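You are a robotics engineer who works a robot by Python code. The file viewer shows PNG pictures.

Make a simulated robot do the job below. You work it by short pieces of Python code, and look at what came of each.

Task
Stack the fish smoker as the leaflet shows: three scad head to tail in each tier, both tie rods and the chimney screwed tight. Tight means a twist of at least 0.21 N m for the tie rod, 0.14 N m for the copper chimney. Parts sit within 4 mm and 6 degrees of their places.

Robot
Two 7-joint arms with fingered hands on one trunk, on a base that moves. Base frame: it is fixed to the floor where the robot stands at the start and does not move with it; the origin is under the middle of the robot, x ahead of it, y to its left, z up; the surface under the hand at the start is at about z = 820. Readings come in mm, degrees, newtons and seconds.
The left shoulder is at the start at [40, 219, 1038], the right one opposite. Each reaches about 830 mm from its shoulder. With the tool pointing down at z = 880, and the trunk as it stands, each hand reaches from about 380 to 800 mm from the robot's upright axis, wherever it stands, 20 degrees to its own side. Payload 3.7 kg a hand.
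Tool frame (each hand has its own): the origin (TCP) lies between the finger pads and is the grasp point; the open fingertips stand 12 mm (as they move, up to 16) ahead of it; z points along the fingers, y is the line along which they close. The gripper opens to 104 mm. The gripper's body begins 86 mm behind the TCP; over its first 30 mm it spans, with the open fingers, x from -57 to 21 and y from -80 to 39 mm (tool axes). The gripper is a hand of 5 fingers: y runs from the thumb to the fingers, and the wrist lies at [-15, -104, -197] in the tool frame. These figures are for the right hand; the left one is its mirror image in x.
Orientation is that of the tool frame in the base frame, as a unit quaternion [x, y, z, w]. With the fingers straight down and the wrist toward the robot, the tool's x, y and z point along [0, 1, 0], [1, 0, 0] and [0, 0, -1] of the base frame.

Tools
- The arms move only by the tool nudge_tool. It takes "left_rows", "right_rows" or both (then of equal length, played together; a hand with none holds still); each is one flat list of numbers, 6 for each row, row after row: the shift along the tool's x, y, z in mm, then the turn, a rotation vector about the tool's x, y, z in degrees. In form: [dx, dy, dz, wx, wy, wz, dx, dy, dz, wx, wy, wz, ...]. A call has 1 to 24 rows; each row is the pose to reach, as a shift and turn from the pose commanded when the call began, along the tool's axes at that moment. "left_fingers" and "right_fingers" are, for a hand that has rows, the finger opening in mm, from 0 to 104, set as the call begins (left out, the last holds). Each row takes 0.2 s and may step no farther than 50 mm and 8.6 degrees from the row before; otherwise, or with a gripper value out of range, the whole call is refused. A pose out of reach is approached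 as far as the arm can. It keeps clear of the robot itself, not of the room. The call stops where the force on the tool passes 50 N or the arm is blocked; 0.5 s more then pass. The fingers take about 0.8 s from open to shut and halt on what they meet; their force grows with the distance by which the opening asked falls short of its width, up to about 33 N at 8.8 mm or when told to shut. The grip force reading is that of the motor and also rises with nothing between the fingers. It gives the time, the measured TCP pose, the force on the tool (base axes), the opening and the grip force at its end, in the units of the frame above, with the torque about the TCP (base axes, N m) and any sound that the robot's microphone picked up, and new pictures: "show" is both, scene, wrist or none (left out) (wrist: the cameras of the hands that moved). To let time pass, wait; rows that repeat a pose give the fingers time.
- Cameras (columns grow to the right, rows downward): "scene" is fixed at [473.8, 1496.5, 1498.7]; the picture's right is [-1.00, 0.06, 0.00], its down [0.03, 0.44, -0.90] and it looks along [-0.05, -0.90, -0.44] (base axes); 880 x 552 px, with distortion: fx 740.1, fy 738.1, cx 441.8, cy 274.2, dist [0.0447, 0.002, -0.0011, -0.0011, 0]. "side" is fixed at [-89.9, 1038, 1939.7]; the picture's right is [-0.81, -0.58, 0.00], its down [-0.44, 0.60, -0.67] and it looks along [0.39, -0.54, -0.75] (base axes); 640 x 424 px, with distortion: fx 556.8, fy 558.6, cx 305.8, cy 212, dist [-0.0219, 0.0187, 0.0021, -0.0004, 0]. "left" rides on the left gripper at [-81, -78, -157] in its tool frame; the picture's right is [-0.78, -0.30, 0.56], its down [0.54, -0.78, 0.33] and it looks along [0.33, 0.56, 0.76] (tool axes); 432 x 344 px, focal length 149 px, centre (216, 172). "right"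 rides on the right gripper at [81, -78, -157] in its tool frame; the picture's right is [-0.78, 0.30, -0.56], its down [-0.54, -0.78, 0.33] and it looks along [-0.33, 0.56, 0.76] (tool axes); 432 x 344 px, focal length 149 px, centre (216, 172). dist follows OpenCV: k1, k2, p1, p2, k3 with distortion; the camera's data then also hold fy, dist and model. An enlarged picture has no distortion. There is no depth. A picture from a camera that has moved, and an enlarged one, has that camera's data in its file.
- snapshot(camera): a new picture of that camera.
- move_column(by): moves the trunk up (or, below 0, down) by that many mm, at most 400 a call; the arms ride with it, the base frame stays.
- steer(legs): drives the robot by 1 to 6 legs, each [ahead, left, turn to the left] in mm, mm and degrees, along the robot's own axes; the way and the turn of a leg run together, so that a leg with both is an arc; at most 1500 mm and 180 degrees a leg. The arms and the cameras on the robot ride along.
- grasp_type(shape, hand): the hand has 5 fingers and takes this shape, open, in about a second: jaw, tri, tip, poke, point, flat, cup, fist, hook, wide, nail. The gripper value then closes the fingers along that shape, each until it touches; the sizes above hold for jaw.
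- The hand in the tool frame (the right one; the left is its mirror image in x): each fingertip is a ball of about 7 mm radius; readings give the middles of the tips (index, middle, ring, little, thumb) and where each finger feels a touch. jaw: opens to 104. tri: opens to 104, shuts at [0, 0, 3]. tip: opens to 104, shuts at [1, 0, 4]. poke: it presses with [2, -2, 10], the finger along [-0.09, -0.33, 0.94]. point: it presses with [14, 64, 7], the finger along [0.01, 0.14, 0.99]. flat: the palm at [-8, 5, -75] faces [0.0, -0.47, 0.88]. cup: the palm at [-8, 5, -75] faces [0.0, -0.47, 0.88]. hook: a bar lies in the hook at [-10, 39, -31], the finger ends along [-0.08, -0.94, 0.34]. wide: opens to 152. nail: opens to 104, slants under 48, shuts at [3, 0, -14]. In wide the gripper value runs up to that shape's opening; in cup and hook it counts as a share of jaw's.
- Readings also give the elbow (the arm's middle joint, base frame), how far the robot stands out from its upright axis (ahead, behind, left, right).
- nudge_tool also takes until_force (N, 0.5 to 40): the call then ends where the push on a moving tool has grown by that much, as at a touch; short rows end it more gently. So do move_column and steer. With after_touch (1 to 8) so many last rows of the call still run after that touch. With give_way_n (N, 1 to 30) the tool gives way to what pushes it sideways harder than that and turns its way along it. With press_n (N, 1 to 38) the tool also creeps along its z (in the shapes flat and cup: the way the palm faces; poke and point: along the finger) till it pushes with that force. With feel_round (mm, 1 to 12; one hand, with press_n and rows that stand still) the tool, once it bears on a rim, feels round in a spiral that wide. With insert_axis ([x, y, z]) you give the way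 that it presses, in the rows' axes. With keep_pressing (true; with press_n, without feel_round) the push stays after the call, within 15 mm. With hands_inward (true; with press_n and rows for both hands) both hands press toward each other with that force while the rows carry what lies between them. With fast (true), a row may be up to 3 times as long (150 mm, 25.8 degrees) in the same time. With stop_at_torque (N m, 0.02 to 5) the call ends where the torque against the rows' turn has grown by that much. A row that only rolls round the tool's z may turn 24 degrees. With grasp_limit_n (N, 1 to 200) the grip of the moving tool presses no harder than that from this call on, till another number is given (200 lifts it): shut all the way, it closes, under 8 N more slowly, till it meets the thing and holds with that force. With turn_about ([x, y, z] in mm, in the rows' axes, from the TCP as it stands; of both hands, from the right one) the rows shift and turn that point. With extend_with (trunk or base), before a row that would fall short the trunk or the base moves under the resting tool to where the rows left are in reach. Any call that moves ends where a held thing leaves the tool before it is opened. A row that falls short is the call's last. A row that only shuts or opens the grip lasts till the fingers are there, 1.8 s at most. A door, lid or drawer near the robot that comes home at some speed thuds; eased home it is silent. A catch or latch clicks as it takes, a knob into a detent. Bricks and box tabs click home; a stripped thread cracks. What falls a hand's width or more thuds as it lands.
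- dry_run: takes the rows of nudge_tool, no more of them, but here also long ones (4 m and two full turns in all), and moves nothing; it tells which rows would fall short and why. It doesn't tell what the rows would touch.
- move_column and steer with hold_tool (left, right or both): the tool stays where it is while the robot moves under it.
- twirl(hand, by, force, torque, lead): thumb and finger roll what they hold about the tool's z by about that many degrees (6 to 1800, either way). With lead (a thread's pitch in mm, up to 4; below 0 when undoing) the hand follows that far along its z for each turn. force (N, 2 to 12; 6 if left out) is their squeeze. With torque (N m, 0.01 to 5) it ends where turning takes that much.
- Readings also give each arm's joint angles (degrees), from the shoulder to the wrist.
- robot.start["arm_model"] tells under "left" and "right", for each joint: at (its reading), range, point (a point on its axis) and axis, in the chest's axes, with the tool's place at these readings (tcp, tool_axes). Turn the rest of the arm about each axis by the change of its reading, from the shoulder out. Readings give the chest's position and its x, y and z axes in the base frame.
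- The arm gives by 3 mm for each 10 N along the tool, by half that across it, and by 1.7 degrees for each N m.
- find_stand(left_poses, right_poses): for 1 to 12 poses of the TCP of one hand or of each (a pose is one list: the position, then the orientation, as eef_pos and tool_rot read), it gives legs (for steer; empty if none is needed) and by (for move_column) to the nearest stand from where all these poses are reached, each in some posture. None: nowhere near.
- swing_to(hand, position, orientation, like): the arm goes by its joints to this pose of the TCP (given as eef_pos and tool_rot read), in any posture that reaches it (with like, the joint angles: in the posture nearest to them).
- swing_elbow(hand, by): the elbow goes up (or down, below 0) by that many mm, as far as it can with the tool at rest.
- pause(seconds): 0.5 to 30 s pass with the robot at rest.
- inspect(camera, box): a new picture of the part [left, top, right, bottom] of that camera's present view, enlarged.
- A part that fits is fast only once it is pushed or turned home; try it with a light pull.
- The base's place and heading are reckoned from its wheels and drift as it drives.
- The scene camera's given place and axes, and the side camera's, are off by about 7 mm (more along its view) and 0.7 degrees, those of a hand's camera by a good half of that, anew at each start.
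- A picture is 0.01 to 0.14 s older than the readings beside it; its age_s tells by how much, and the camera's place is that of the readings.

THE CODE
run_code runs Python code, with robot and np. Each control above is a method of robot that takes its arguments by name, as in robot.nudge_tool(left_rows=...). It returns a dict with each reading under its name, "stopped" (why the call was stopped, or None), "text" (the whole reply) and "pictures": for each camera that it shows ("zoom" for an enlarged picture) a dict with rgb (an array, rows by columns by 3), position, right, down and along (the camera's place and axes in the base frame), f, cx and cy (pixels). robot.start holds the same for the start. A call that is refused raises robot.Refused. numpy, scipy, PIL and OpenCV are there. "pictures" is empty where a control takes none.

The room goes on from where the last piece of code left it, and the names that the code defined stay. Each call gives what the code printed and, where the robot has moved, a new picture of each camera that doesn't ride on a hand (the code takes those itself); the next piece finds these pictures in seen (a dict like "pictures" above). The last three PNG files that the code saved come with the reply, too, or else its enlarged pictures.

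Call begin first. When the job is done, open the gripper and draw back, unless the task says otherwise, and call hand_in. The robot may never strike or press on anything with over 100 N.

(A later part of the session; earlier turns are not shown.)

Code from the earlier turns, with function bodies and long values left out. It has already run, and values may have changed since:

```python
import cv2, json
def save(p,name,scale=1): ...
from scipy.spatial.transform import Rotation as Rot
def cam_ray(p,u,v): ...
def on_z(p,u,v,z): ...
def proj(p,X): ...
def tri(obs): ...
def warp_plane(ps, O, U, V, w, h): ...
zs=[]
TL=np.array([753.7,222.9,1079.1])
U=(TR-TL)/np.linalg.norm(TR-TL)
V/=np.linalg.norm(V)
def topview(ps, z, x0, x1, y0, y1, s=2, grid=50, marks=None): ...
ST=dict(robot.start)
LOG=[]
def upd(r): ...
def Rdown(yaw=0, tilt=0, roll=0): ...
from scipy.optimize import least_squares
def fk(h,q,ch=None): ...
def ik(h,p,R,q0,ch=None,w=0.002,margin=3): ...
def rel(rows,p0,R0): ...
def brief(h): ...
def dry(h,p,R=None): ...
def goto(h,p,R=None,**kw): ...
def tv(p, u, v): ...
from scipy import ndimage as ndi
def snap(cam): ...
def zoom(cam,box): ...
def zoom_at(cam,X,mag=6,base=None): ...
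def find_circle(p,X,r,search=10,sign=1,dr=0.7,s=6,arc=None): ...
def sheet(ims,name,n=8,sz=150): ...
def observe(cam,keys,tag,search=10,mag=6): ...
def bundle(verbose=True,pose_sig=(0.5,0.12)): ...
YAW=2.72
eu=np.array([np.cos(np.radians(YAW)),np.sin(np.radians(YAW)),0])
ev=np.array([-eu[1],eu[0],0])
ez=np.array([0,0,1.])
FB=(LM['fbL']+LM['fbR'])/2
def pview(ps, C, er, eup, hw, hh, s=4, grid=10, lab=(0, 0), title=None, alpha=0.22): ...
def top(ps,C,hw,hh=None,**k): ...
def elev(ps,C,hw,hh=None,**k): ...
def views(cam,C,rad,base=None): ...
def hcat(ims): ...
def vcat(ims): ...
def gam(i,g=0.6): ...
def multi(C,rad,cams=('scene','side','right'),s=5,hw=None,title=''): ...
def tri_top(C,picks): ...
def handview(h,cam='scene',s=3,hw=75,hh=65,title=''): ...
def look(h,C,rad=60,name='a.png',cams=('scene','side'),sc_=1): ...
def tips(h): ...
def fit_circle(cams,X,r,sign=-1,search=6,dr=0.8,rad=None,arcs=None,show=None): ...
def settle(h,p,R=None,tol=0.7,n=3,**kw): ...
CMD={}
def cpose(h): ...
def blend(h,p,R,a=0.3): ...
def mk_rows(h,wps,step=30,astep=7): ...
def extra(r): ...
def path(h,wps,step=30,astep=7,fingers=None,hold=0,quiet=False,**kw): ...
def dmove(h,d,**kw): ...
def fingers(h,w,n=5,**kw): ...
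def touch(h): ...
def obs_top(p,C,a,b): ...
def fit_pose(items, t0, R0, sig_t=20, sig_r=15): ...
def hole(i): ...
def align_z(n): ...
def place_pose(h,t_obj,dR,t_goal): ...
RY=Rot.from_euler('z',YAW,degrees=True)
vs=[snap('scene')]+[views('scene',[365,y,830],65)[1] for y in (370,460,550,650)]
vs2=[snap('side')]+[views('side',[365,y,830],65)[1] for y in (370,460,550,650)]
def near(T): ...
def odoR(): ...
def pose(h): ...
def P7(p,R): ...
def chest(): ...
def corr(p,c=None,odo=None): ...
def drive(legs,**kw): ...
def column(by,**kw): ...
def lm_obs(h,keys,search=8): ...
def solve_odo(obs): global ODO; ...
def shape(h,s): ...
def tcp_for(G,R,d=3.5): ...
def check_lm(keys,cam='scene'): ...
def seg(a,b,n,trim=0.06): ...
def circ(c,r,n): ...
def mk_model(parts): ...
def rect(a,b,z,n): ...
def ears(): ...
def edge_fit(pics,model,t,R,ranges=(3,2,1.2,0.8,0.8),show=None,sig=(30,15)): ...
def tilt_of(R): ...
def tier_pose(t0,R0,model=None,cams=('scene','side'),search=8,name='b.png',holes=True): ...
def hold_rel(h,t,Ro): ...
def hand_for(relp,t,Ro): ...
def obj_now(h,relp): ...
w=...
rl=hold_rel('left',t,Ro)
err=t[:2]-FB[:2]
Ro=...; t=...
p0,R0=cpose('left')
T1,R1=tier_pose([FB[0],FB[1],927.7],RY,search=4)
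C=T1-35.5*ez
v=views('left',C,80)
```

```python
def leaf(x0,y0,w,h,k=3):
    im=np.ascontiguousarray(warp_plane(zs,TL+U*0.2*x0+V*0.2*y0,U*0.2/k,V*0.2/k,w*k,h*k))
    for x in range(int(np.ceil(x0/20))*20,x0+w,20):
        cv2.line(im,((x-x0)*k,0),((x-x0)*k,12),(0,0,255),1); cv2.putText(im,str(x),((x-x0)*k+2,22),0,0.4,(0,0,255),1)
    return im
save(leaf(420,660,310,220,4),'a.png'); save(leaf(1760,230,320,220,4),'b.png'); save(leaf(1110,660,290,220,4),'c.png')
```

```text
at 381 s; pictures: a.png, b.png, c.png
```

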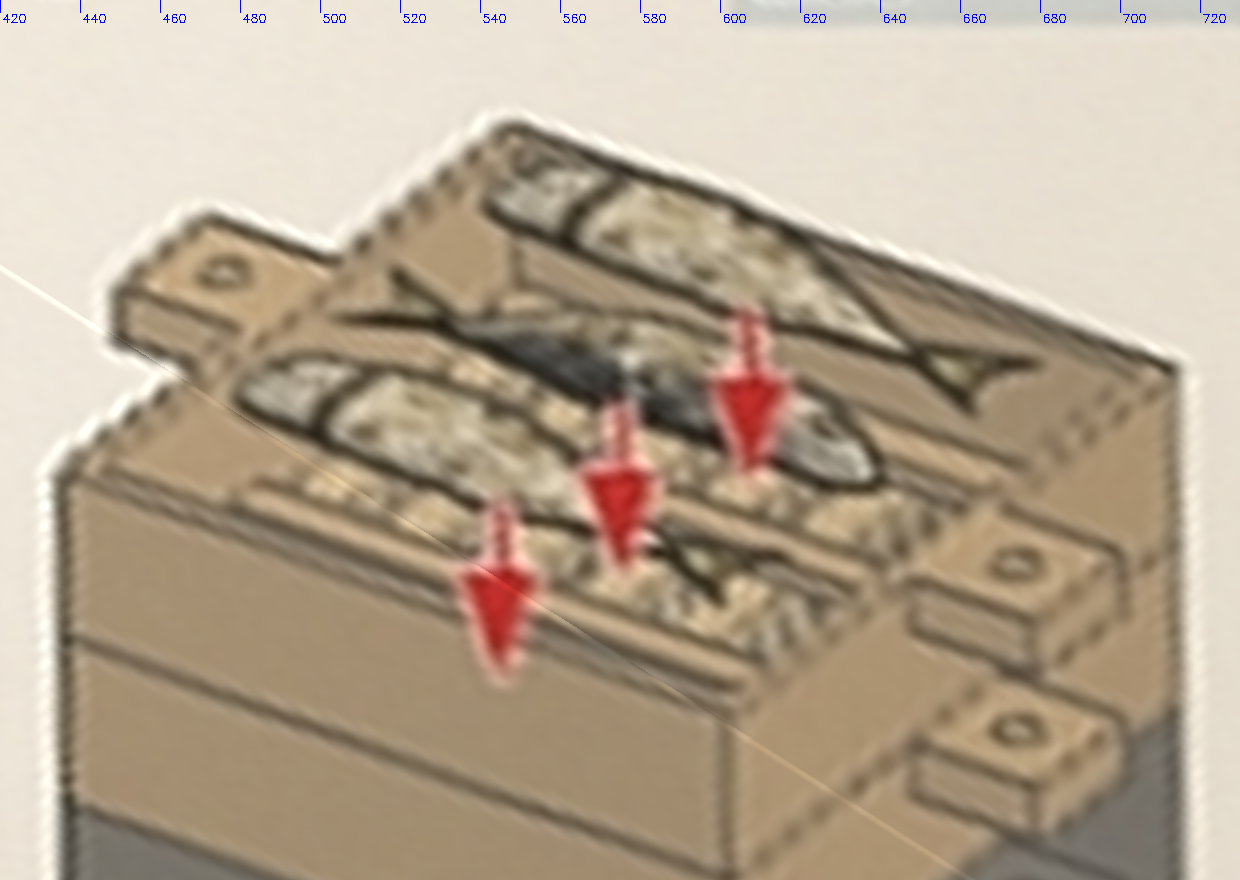

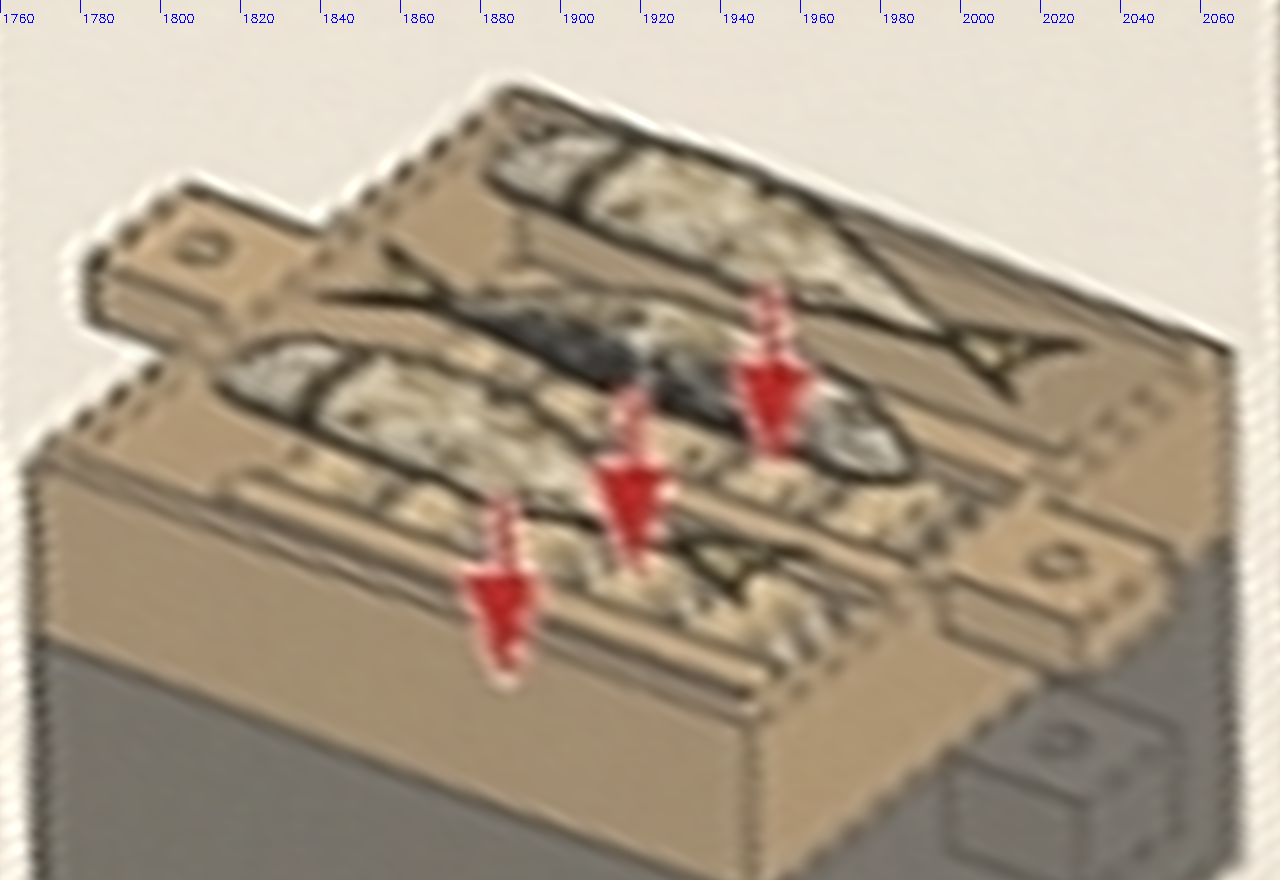

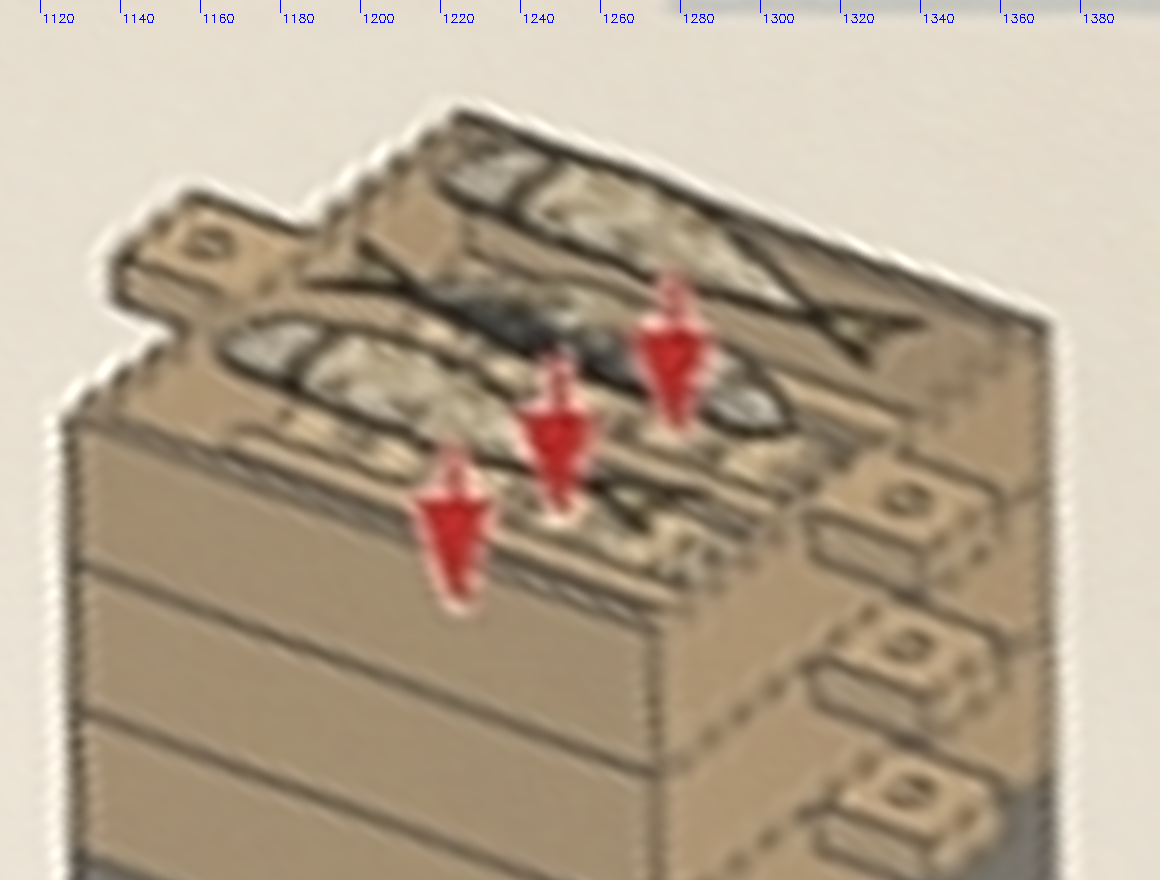

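```python
C=np.array([365,510,830.])
for nm,a,b in [('head',(150.5,64.5),(157,61.5)),('tailL',(140.5,-56),(145.5,-58.7)),('tailR',(163,-56),(167.3,-58.5)),('eye',(167.7,52.3),(162.7,55))]:
    print(nm,tri_top(C,[(vs[0],*a),(vs2[0],*b)]))
Rp=Rdown(YAW-90)
w=[([420,400,1000],Rdown(-30)),([430,400,950],Rp)]
p0,R0=cpose('left'); print(robot.dry_run(left_rows=rel([(np.array(p,float),R) for p,R in w],p0,R0))['text'].split('\n')[0])
path('left',w,step=20,hold=2); print(ST['left_elbow'])
C=np.array([375,420,827.])
v=views('left',C,110); print(v[0]['position'])
save(top(v,C,110,80,s=6),'b.png')
```

```text
head (array([436.4 , 352.67, 824.19]), [0.2, 0.2])
tailL (array([314.77, 359.23, 825.48]), [0.1, 0.1])
tailR (array([315.91, 337.64, 826.01]), [0.1, 0.1])
eye (array([425.51, 352.97, 834.66]), [0.0, 0.0])
every row is in reach
left p=[430.99 399.73 949.5 ] yaw=-86.9 z=[0.004, -0.002, -1.0] F=[0.1, -0.5, -0.6] T=[0.01, 0.03, 0.02] w=30.5 gf=0.1 q=[97, 56, -80, 78, 124, -89, -60]
[170.2, 590.0, 1065.4]
[ 340.1   472.52 1110.39]
at 385 s; pictures: scene, side, b.png
```

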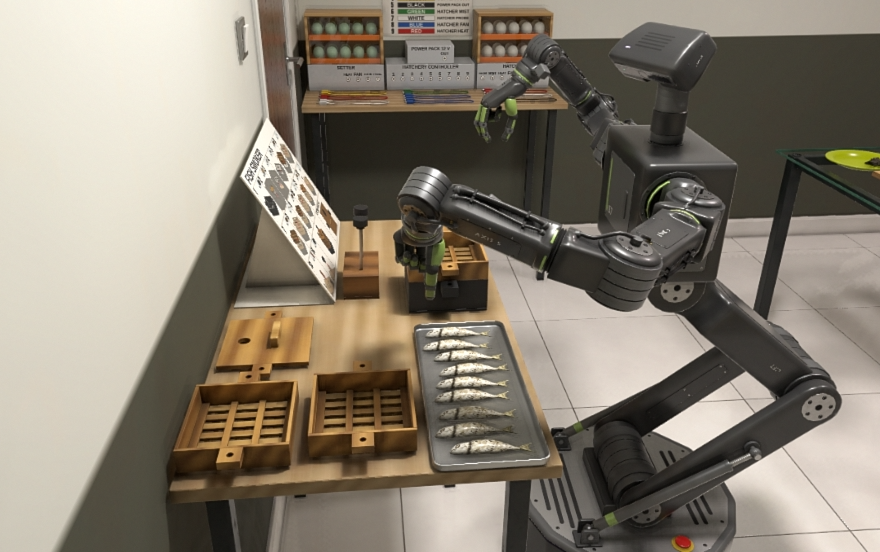

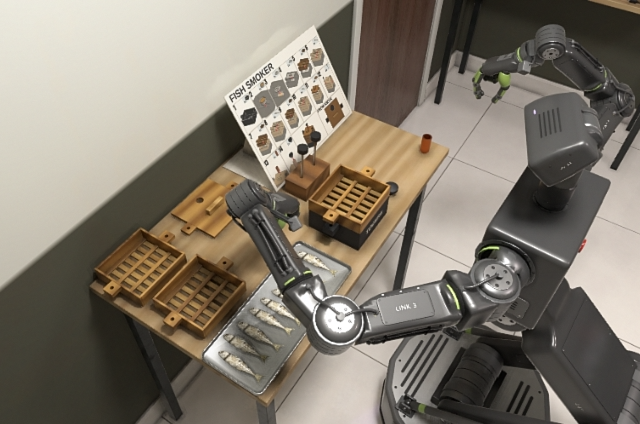

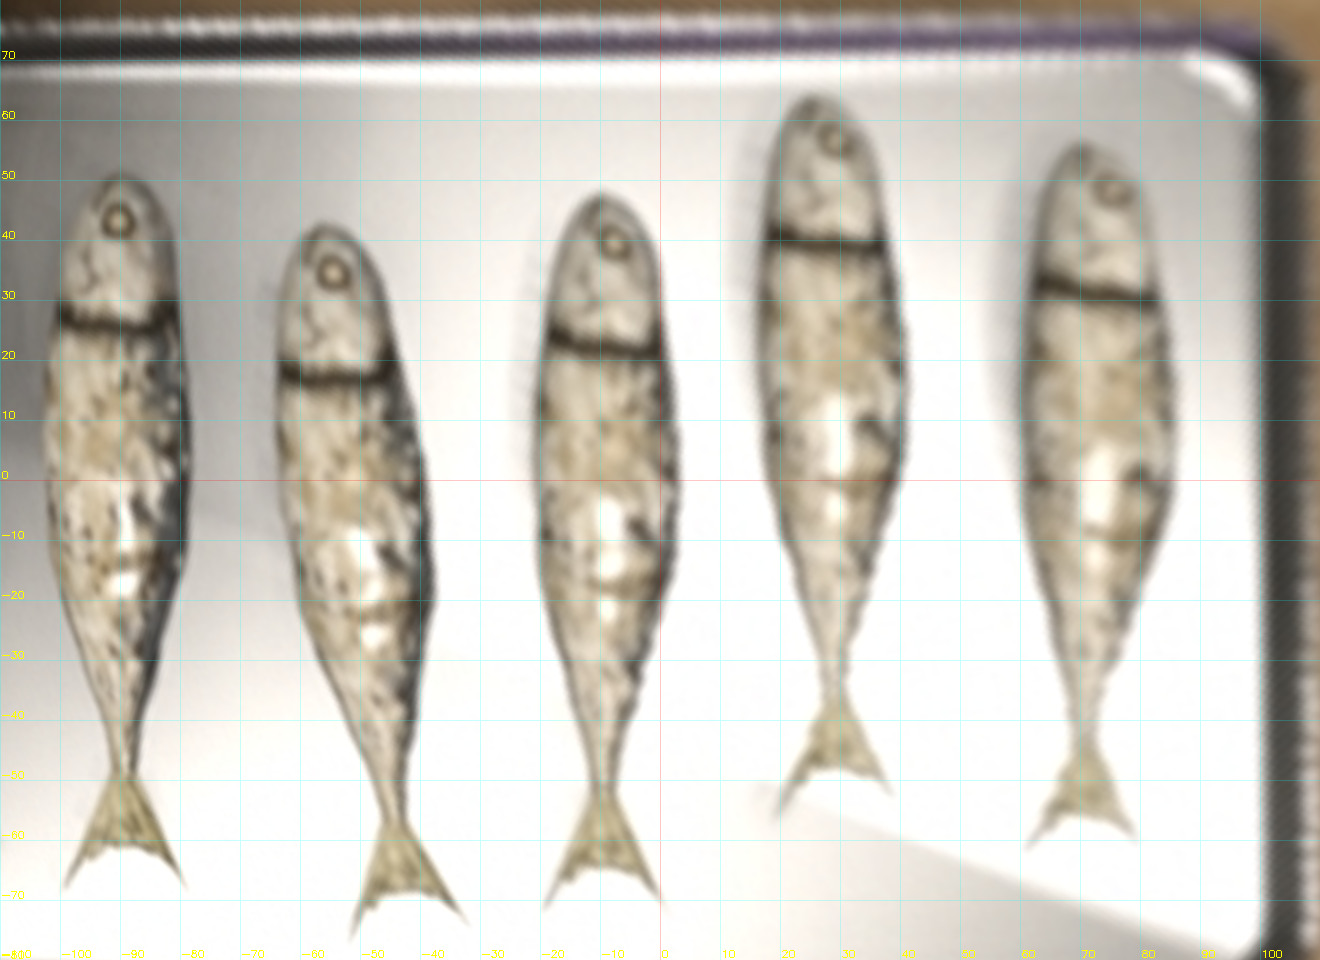

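```python
FS=np.array([0,2,5,10,18,25,35,45,55,65,75,85,92,98,100.]); FA=np.array([0.8,3.3,5.5,7.6,9.3,10.2,11.4,12,11.9,10.8,8.3,5.2,3.2,2.1,2.2])
def fish_model(p,t,R):
    # frame: x to the head, origin at bbox centre on the floor
    c=R.inv().apply(p['position']-t)
    ss=np.linspace(0.2,99,120); a=np.interp(ss,FS,FA); b=a*0.667
    ph=np.linspace(0,2*np.pi,90,endpoint=False)
    X=np.stack([np.repeat((60-ss)[:,None],90,1),a[:,None]*np.cos(ph),0.6+b[:,None]*(1+np.sin(ph))],-1)
    du=np.gradient(X,axis=0); dv=np.roll(X,-1,1)-np.roll(X,1,1); N=np.cross(du,dv); N/=np.linalg.norm(N,axis=2)[...,None]+1e-9
    d=(N*(c-X)).sum(-1); P=[];T=[]
    for i in list(range(1,12,1))+list(range(12,118,4)):
        for j in np.where(d[i]*np.roll(d[i],-1)<0)[0]:
            P.append(X[i,j]); tt=np.cross(N[i,j],c-X[i,j]); T.append(tt/np.linalg.norm(tt))
    parts=[(np.array(P),np.array(T))]
    for s in(1,-1): parts+=[seg([-41,2.6*s,2.6],[-59,10.2*s,2.6],8),seg([-52,4*s,2.6],[-58,9*s,2.6],3)]
    parts+=[seg([-51.7,-3,2.6],[-51.7,3,2.6],4)]
    return mk_model(parts)
def edge_fit2(pics,modelf,t,R,ranges=(2.5,1.8,1.2,1.0),show=None,sig=(10,10,10,10,10,10),thr=0.02):
    t=np.array(t,float); t00,R00=t.copy(),R; sig=np.array(sig,float)
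    G=[ndi.gaussian_filter(np.log(np.asarray(p['rgb']).astype(float)+15),(1.1,1.1,0)) for p in pics]
    MD=[modelf(p,t,R) for p in pics]
    for rg in ranges:
        M=[]
        for p,g,(P,T) in zip(pics,G,MD):
            X=t+R.apply(P); uv=proj(p,X); tv_=proj(p,X+R.apply(T)*0.5)-uv
            tv_/=np.linalg.norm(tv_,axis=1)[:,None]+1e-9; n=np.c_[-tv_[:,1],tv_[:,0]]
            k=p['f']/((X-p['position'])@p['along']); L=max(2.,rg*np.median(k)); o=np.arange(-L,L+.01,0.25)
            def samp(off):
                return np.stack([sum(ndi.map_coordinates(g[...,ch],[uv[:,1:2]+n[:,1:2]*(o+off)+tv_[:,1:2]*a,uv[:,0:1]+n[:,0:1]*(o+off)+tv_[:,0:1]*a],order=1,mode='nearest') for a in(-2,0,2))/3 for ch in range(3)],-1)
            dd=samp(.5)-samp(-.5); d=np.abs(dd.mean(-1))+1.5*np.abs(dd[...,0]-dd[...,2])
            w=np.minimum(d,0.15)*np.exp(-0.5*(o/L)**2*1.2)+0.15*d
            j=w.argmax(1); dm=d[np.arange(len(j)),j]
            ok=(dm>thr)&(j>0)&(j<len(o)-1)&(uv[:,0]>3)&(uv[:,1]>3)&(uv[:,0]<g.shape[1]-4)&(uv[:,1]<g.shape[0]-4)
            M.append((p,ok,uv+n*o[j][:,None],n,k,P))
        def f(x):
            R2=Rot.from_rotvec(x[3:],degrees=True)*R
            return np.r_[np.concatenate([(((proj(p,t+x[:3]+R2.apply(P))-q)*n).sum(1)/k)[ok] for p,ok,q,n,k,P in M]),np.r_[t+x[:3]-t00,np.degrees((R00.inv()*R2).as_rotvec())]/sig*1.5]
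        s=least_squares(f,np.zeros(6),loss='soft_l1',f_scale=0.4)
        t=t+s.x[:3]; R=Rot.from_rotvec(s.x[3:],degrees=True)*R
    inl=(np.abs(s.fun[:-6])<0.5).sum()/sum(len(m[0]) for m in MD)
    if show is not None:
        for p,(P,T) in zip(pics,MD):
            k=2 if p['cam'] in('left','right') else 1
            im=np.ascontiguousarray(cv2.resize(np.asarray(p['rgb']).astype(np.uint8),None,fx=k,fy=k,interpolation=cv2.INTER_CUBIC))
            for u in (proj(p,t+R.apply(P))+.5)*k-.5:
                if abs(u[0])<5000: cv2.circle(im,(int(u[0]*16),int(u[1]*16)),20,(255,0,255),-1,cv2.LINE_AA,4)
            show.append(im)
    return t,R,inl
def Rz(a): return Rot.from_euler('z',a,degrees=True)
def fish_pose(t0,R0,cams=('left','scene'),flat=True,name='b.png',multi=True,rad=62):
    pics=[views(c,t0,rad)[1] for c in cams]; best=None
    sig=(10,10,0.01,0.01,0.01,10) if flat else (10,10,3,4,6,10)
    for dx in ((0,-2.5,2.5) if multi else (0,)):
        t,R,inl=edge_fit2(pics,fish_model,np.array(t0)+R0.apply([dx,0,0]),R0,sig=sig)
        if best is None or inl>best[2]: best=(t,R,inl)
    ims=[]; t,R,inl=edge_fit2(pics,fish_model,best[0],best[1],ranges=(1,),show=ims,sig=sig)
    if name: save(hcat(ims),name)
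    e=R.as_euler('ZYX',degrees=True)
    print('fish',t,'yaw,pitch,roll',e,'inl %.2f'%inl)
    return t,R
# rough poses from the side view picks: (head a,b),(tail mid a,b)
C=np.array([365,510,830.])
picks=[((157,61.5),(156.4,-58.6)),((111.5,69.5),(115.5,-50.3)),((76.5,53.2),(76.7,-66.8)),((30,48.2),(44,-71)),((-3.3,57),(-3,-63)),((-39.7,62.8),(-35.2,-57.2)),((-83,60.6),(-82.5,-59.3)),((-125.3,69.6),(-119,-50.3)),((-162.6,52.3),(-162.3,-67.7))]
FISH=[]
for hd,tl in picks:
    A_=on_z(vs2[0],*obs_top(vs2[0],C,*hd)[1:],824.5); B_=on_z(vs2[0],*obs_top(vs2[0],C,*tl)[1:],825.6)
    c=(A_+B_)/2; c[2]=823; FISH.append((c,Rz(np.degrees(np.arctan2(A_[1]-B_[1],A_[0]-B_[0])))))
    print(c,FISH[-1][1].as_euler('ZYX',degrees=True)[0].round(1))
t,R=fish_pose(*FISH[0]); t,R=fish_pose(*FISH[0],cams=('left',),name=None); t,R=fish_pose(*FISH[0],cams=('scene',),name=None)
```

```text
[375.98 350.49 823.  ] 2.1
[382.09 394.22 823.  ] 4.3
[363.88 430.46 823.  ] 2.5
[357.38 469.98 823.  ] 9.1
[363.89 510.66 823.  ] 2.6
[368.08 545.35 823.  ] 4.6
[363.76 590.7  823.  ] 2.7
[370.91 630.66 823.  ] 5.5
[351.58 670.27 823.  ] 2.7
fish [375.73 349.75 823.  ] yaw,pitch,roll [ 2.84 -0.   -0.  ] inl 0.85
fish [374.11 349.78 823.  ] yaw,pitch,roll [ 3.37 -0.   -0.  ] inl 0.87
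fish [375.64 350.95 823.  ] yaw,pitch,roll [ 2.79  0.   -0.  ] inl 0.88
at 385 s; pictures: b.png
```

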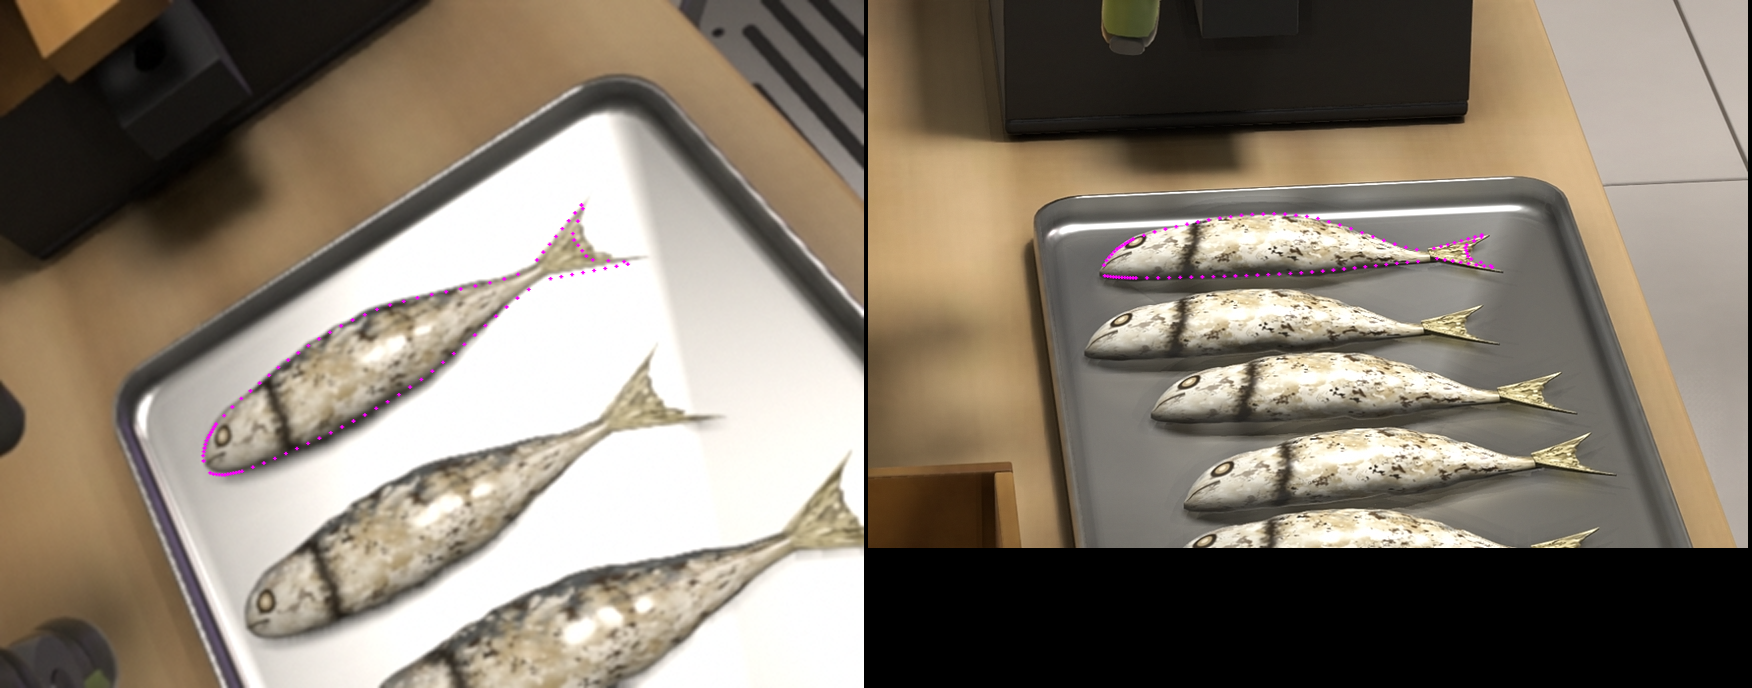

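```python
def fish_grasp(t,R,side):
    yaw=R.as_euler('ZYX',degrees=True)[0]
    G=t+R.apply([12.5,0,0]); G[2]=823+9.3
    Rh=Rdown(yaw+side*90)
    return tcp_for(G,Rh),Rh
tf,Rf_=np.array([375.7,350.5,823]),Rz(2.8)
pg,Rh=fish_grasp(tf,Rf_,-1); print(pg)
path('left',[(pg+[0,15,100],Rh),(pg+[0,2,50],Rh),(pg+[0,0.5,24],Rh)],step=12,hold=2)
t,R=fish_pose(tf,Rf_,cams=('left',),name=None); t2,R2=fish_pose(tf,Rf_,cams=('scene',),name=None)
print(ST['left_fingertips'],ST['left_elbow'])
look('left',pg+10*ez,55)
```

```text
[388.19 351.11 835.8 ]
left p=[386.76 352.96 860.1 ] yaw=-87.1 z=[-0.004, 0.004, -1.0] F=[0.0, 0.5, -0.4] T=[0.01, 0.01, -0.04] w=30.5 gf=0.0 q=[88, 62, -84, 97, 119, -72, -55]
fish [375.85 350.38 823.  ] yaw,pitch,roll [ 2.39 -0.   -0.  ] inl 0.82
fish [375.87 350.94 823.  ] yaw,pitch,roll [ 2.75  0.   -0.  ] inl 0.86
[[0.0, 23.1, 4.2], [9.7, -3.4, -47.0], [25.5, -7.3, -56.2], [35.4, -7.2, -61.6], [0.5, -24.2, 3.2]] [149.1, 607.5, 1035.2]
at 388 s; pictures: scene, side, a.png
```

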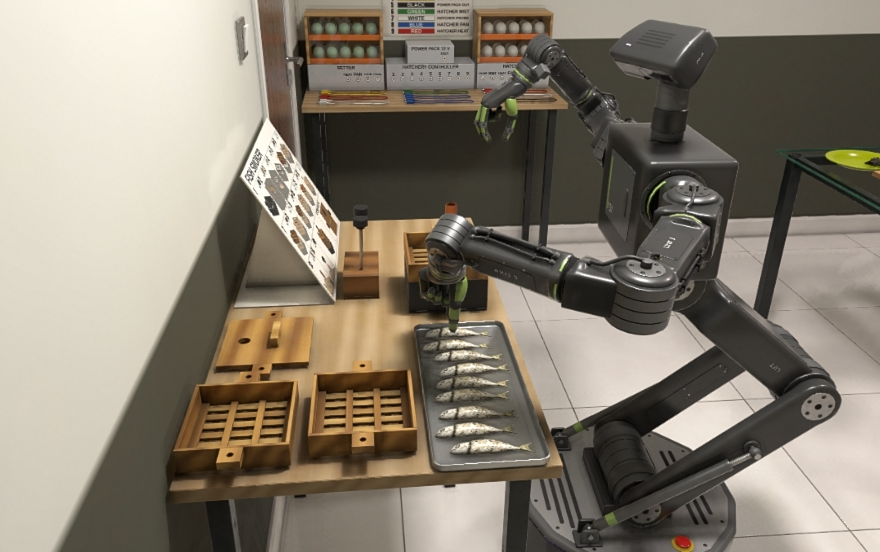

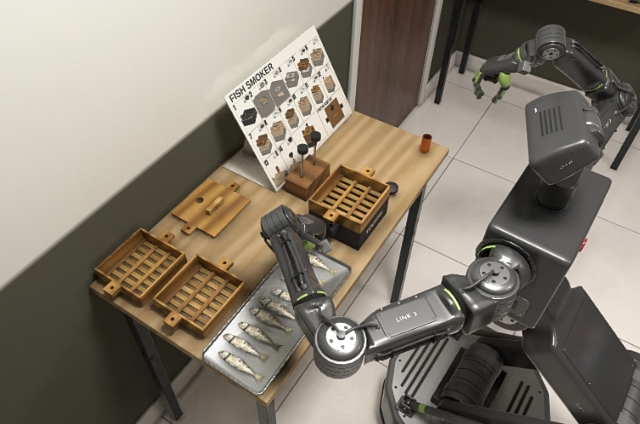

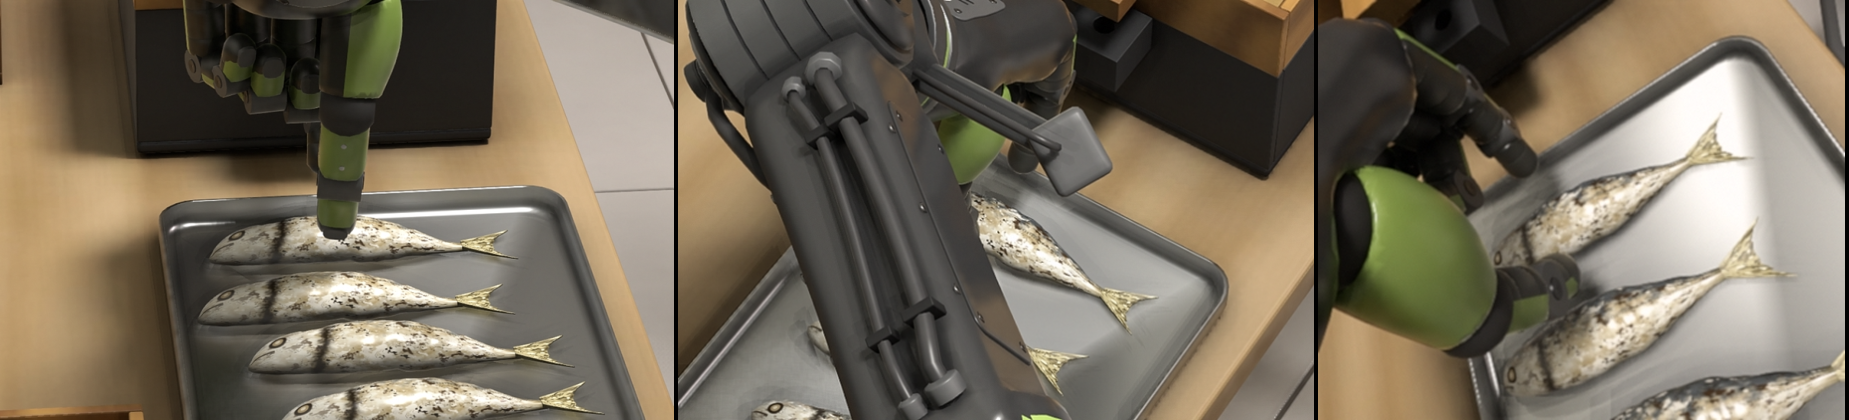

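```python
def pick_fish(t,R,side,off=0,force=6):
    pg,Rh=fish_grasp(t,R,side); CMD.pop('left',None)
    pg=pg+Rh.apply([-0.4,0.5+off,0])
    r=path('left',[(pg+[0,0,14],Rh)],step=6,quiet=True)
    r=goto('left',pg+[0,0,-2.5],Rh,step=1.5,until_force=1.8); print(touch('left'))
    if r['stopped'] and ST['left_wrist_force'][2]>1: dmove('left',[0,0,0.6],quiet=True)
    return pg,Rh
pg,Rh=pick_fish(t,R,-1)
look('left',pg,55)
```

```text
> stopped in row 12 (left hand): the force on the tool changed by as much as was asked; the commanded pose now lies on the row's line, as far along as the tool got
STOPPED: stopped in row 12 (left hand): the force on the tool changed by as much as was asked; the commanded pose now lies on the row's line, as far along as the tool got
left p=[387.55 350.26 836.6 ] yaw=-87.5 z=[0.004, 0.002, -1.0] F=[-0.6, 0.9, 0.2] T=[0.0, 0.0, -0.02] w=31.1 gf=0.1 q=[85, 62, -84, 97, 118, -70, -57]
['left_touch: [[-1.6, 30.4, 5.3], -, -, -, -]']
at 392 s; pictures: scene, side, a.png
```

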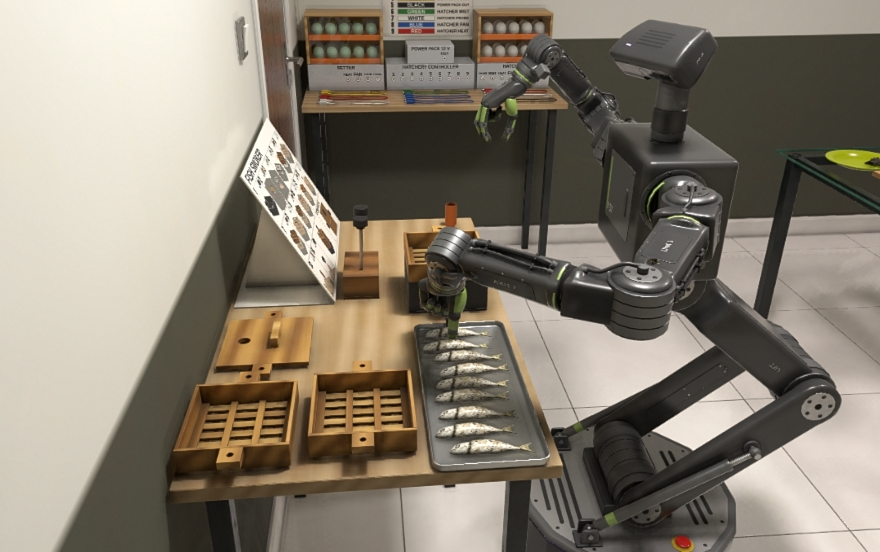

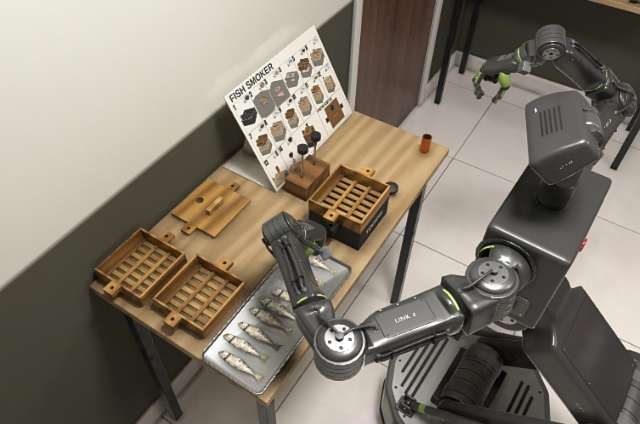

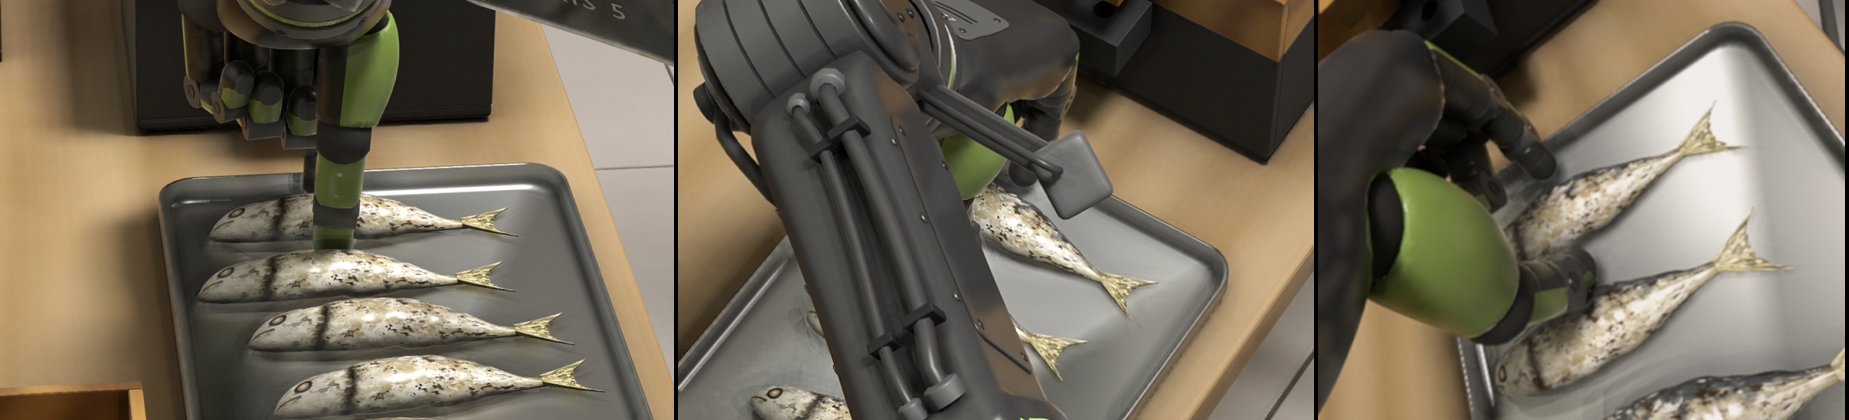

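```python
path('left',[(cpose('left')[0]+[0,1.5,0],None),(cpose('left')[0]+[0,1.5,-1.6],None)],until_force=2,hold=1)
def close_lift(force=6,up=35):
    r=fingers('left',0,n=8,grasp_limit_n=force); print(brief('left'),ST['left_fingertips'][0],ST['left_fingertips'][4],touch('left'))
    p0,R0=cpose('left')
    path('left',[(p0+[0,0,8],R0)],step=2,quiet=True)
    path('left',[(p0+[0,0,up],R0)],step=6,hold=2); print(touch('left'))
    return p0,R0
p0,R0=close_lift()
t1,R1_=fish_pose(t+[0,0,35],R,flat=False)
```

```text
> stopped in row 3 (left hand): the force on the tool changed by as much as was asked; the commanded pose now lies on the row's line, as far along as the tool got
STOPPED: stopped in row 3 (left hand): the force on the tool changed by as much as was asked; the commanded pose now lies on the row's line, as far along as the tool got
left p=[388.25 350.86 837.3 ] yaw=-87.5 z=[0.004, 0.004, -1.0] F=[-0.4, 1.0, 1.1] T=[0.01, 0.0, 0.0] w=32.2 gf=0.1 q=[85, 62, -84, 97, 118, -70, -57]
left p=[388.25 350.66 837.4 ] yaw=-87.5 z=[0.004, 0.004, -1.0] F=[0.3, 0.1, 0.4] T=[0.01, 0.01, 0.04] w=20.8 gf=5.3 q=[85, 62, -84, 97, 118, -70, -57] [0.2, 16.0, 4.2] [0.5, -17.1, 2.8] ['left_touch: [[-0.7, 13.2, 5.2], -, -, -, [0.5, -12.3, 4.8]]']
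left p=[389.85 351.06 872.3 ] yaw=-87.5 z=[0.004, 0.004, -1.0] F=[0.3, 0.0, -0.4] T=[0.02, 0.0, 0.0] w=20.8 gf=5.5 q=[88, 61, -81, 97, 119, -74, -55]
['left_touch: [[-0.6, 12.0, 4.4], -, -, -, [0.1, -12.3, 5.0]]']
fish [376.88 349.03 858.04] yaw,pitch,roll [ 1.55 -0.81 -1.13] inl 0.77
at 398 s; pictures: scene, side, b.png
```

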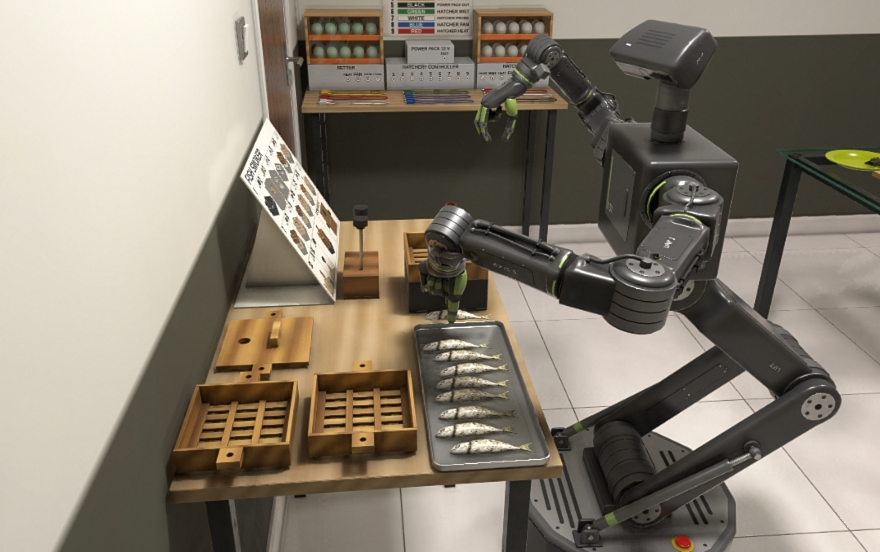

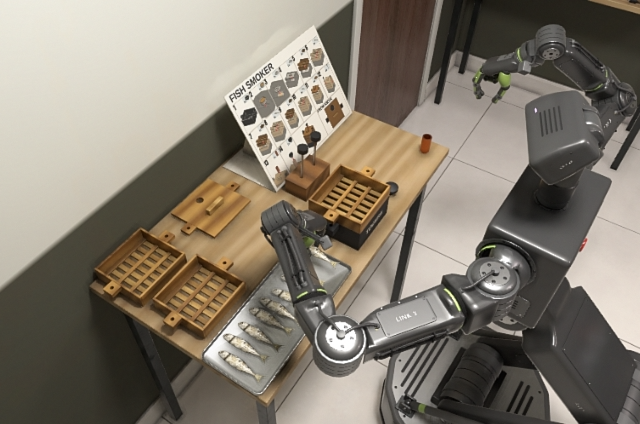

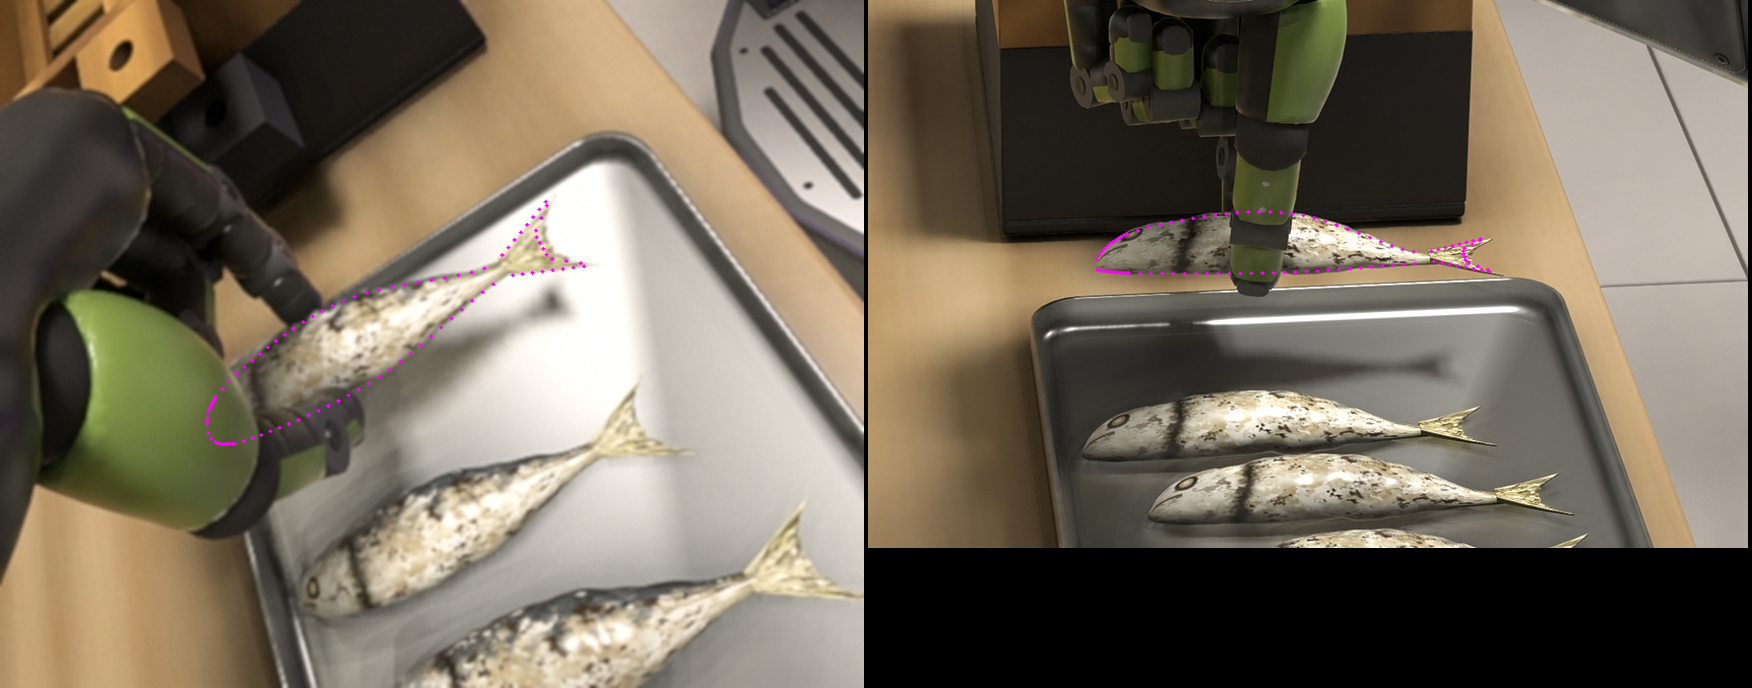

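```python
BC=np.array([0,0,8.6])
def fish_goal(T,u,head,roll,hgt):
    # roll>0 : top leans to +u ; hgt: body axis above the slats
    Rg_=Rot.from_rotvec(ev*roll,degrees=True)*Rz(YAW+90*head)
    c=T+u*eu+(hgt-36.8)*ez
    return c-Rg_.apply(BC),Rg_
def dryp(h,w):
    p0,R0=cpose(h); return robot.dry_run(**{h+'_rows':rel([(np.array(p,float),R) for p,R in w],p0,R0)})['text'].split('\n')[0]
rl=hold_rel('left',t1,R1_)
pc,Rcur=cpose('left')
w=[(pc+[0,25,40],Rcur),([400,380,990],Rcur),([410,290,1000],Rdown(-35)),hand_for(rl,*fish_goal(T1,-30,1,10,85)),hand_for(rl,*fish_goal(T1,-36,1,20,55))]
print(dryp('left',w+[hand_for(rl,*fish_goal(T1,-40,1,20,20))]))
path('left',w,step=18,astep=5,hold=2)
t1,R1_=fish_pose(*obj_now('left',rl),flat=False,cams=('left','scene','side'))
print(fish_goal(T1,-36,1,20,55)[0],ST['left_elbow'])
```

```text
every row is in reach
  > heard: thud
  > stopped in row 14 (left hand): the held thing left the tool; the commanded pose is now the measured one
STOPPED: stopped in row 14 (left hand): the held thing left the tool; the commanded pose is now the measured one
left p=[404.75 349.85 992.4 ] yaw=-68.9 z=[0.002, -0.002, -1.0] F=[-0.3, 0.4, 0.5] T=[-0.01, -0.05, 0.03] w=3.7 gf=0.0 q=[102, 60, -79, 95, 117, -79, -30]
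fish [393.28 343.26 976.35] yaw,pitch,roll [19.74  0.08 -5.02] inl 0.48
[353.66 182.33 937.72] [153.9, 600.6, 1082.9]
at 401 s; pictures: scene, side
```

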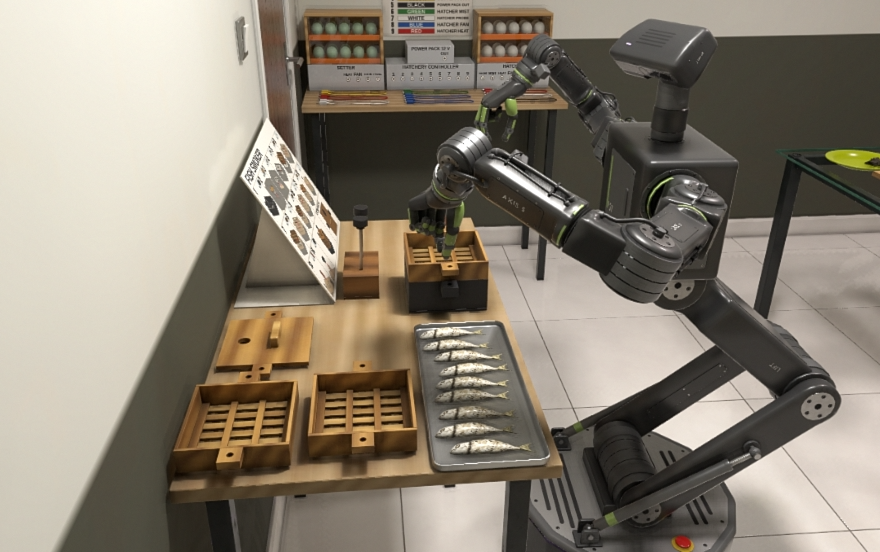

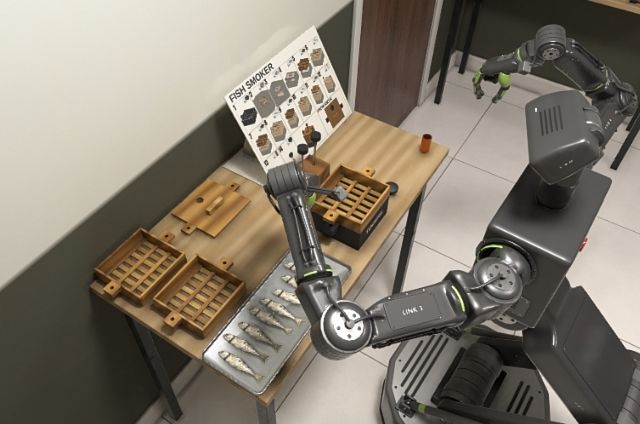

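```python
print(LOG[-1])
C=np.array([375,420,827.])
save(hcat([top(views('left',C,110),C,110,85,s=3.2),top(views('scene',C,100),C,110,85,s=3.2)]),'b.png')
z=views('scene',[378,370,830],65)[1]; save(z,'a.png')
```

```text
time_s: 401.0
left_eef_pos: [405.6, 347.4, 992.4]
left_tool_rot: [0.983, 0.183, 0.001, 0.001]
left_wrist_force: [-0.3, 0.4, 0.5]
left_wrist_torque: [-0.01, -0.05, 0.03]
left_gripper_width: 3.7
left_finger_force: 0.0
left_shape: tip
left_fingertips: [[-1.1, 10.8, 5.4], [9.3, -4.4, -46.5], [24.7, -7.1, -56.2], [35.9, -7.9, -62.1], [0.7, -9.2, 3.8]]
left_joint angles: [102.5, 59.9, -79.0, 95.3, 117.3, -78.6, -29.8]
left_elbow: [153.9, 600.6, 1082.9]
right_eef_pos: [240.3, -263.9, 1020.3]
right_tool_rot: [0.707, 0.707, 0.0, 0.001]
right_wrist_force: [0.8, 0.3, 0.2]
right_wrist_torque: [0.02, -0.01, -0.01]
right_gripper_width: 26.3
right_finger_force: 0.0
right_shape: tri
right_fingertips: [[9.0, 19.4, 3.5], [-9.5, 19.9, 5.1], [-25.1, -7.0, -56.0], [-35.5, -8.7, -61.7], [0.0, -20.4, 3.0]]
right_joint angles: [113.8, 98.6, -67.2, 130.3, 97.7, -96.1, 32.5]
right_elbow: [-48.5, -419.3, 1035.9]
left joints allow a turn about the tool's z of: [120.0, -210.0]
trunk travel left (down, up): [-277.0, 194.0]
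robot x, y, heading: [-59.7, 117.1, 0.1]
stands out: [530.0, 408.0, 553.0, 603.0]
chest position: [-58.4, 118.4, 1040.8]
chest axes: [[1.0, 0.0001, -0.0004], [-0.0001, 1.0, 0.0002], [0.0004, -0.0002, 1.0]]
heard: thud
stopped in row 14 (left hand): the held thing left the tool; the commanded pose is now the measured one
at 401 s; pictures: b.png, a.png
```

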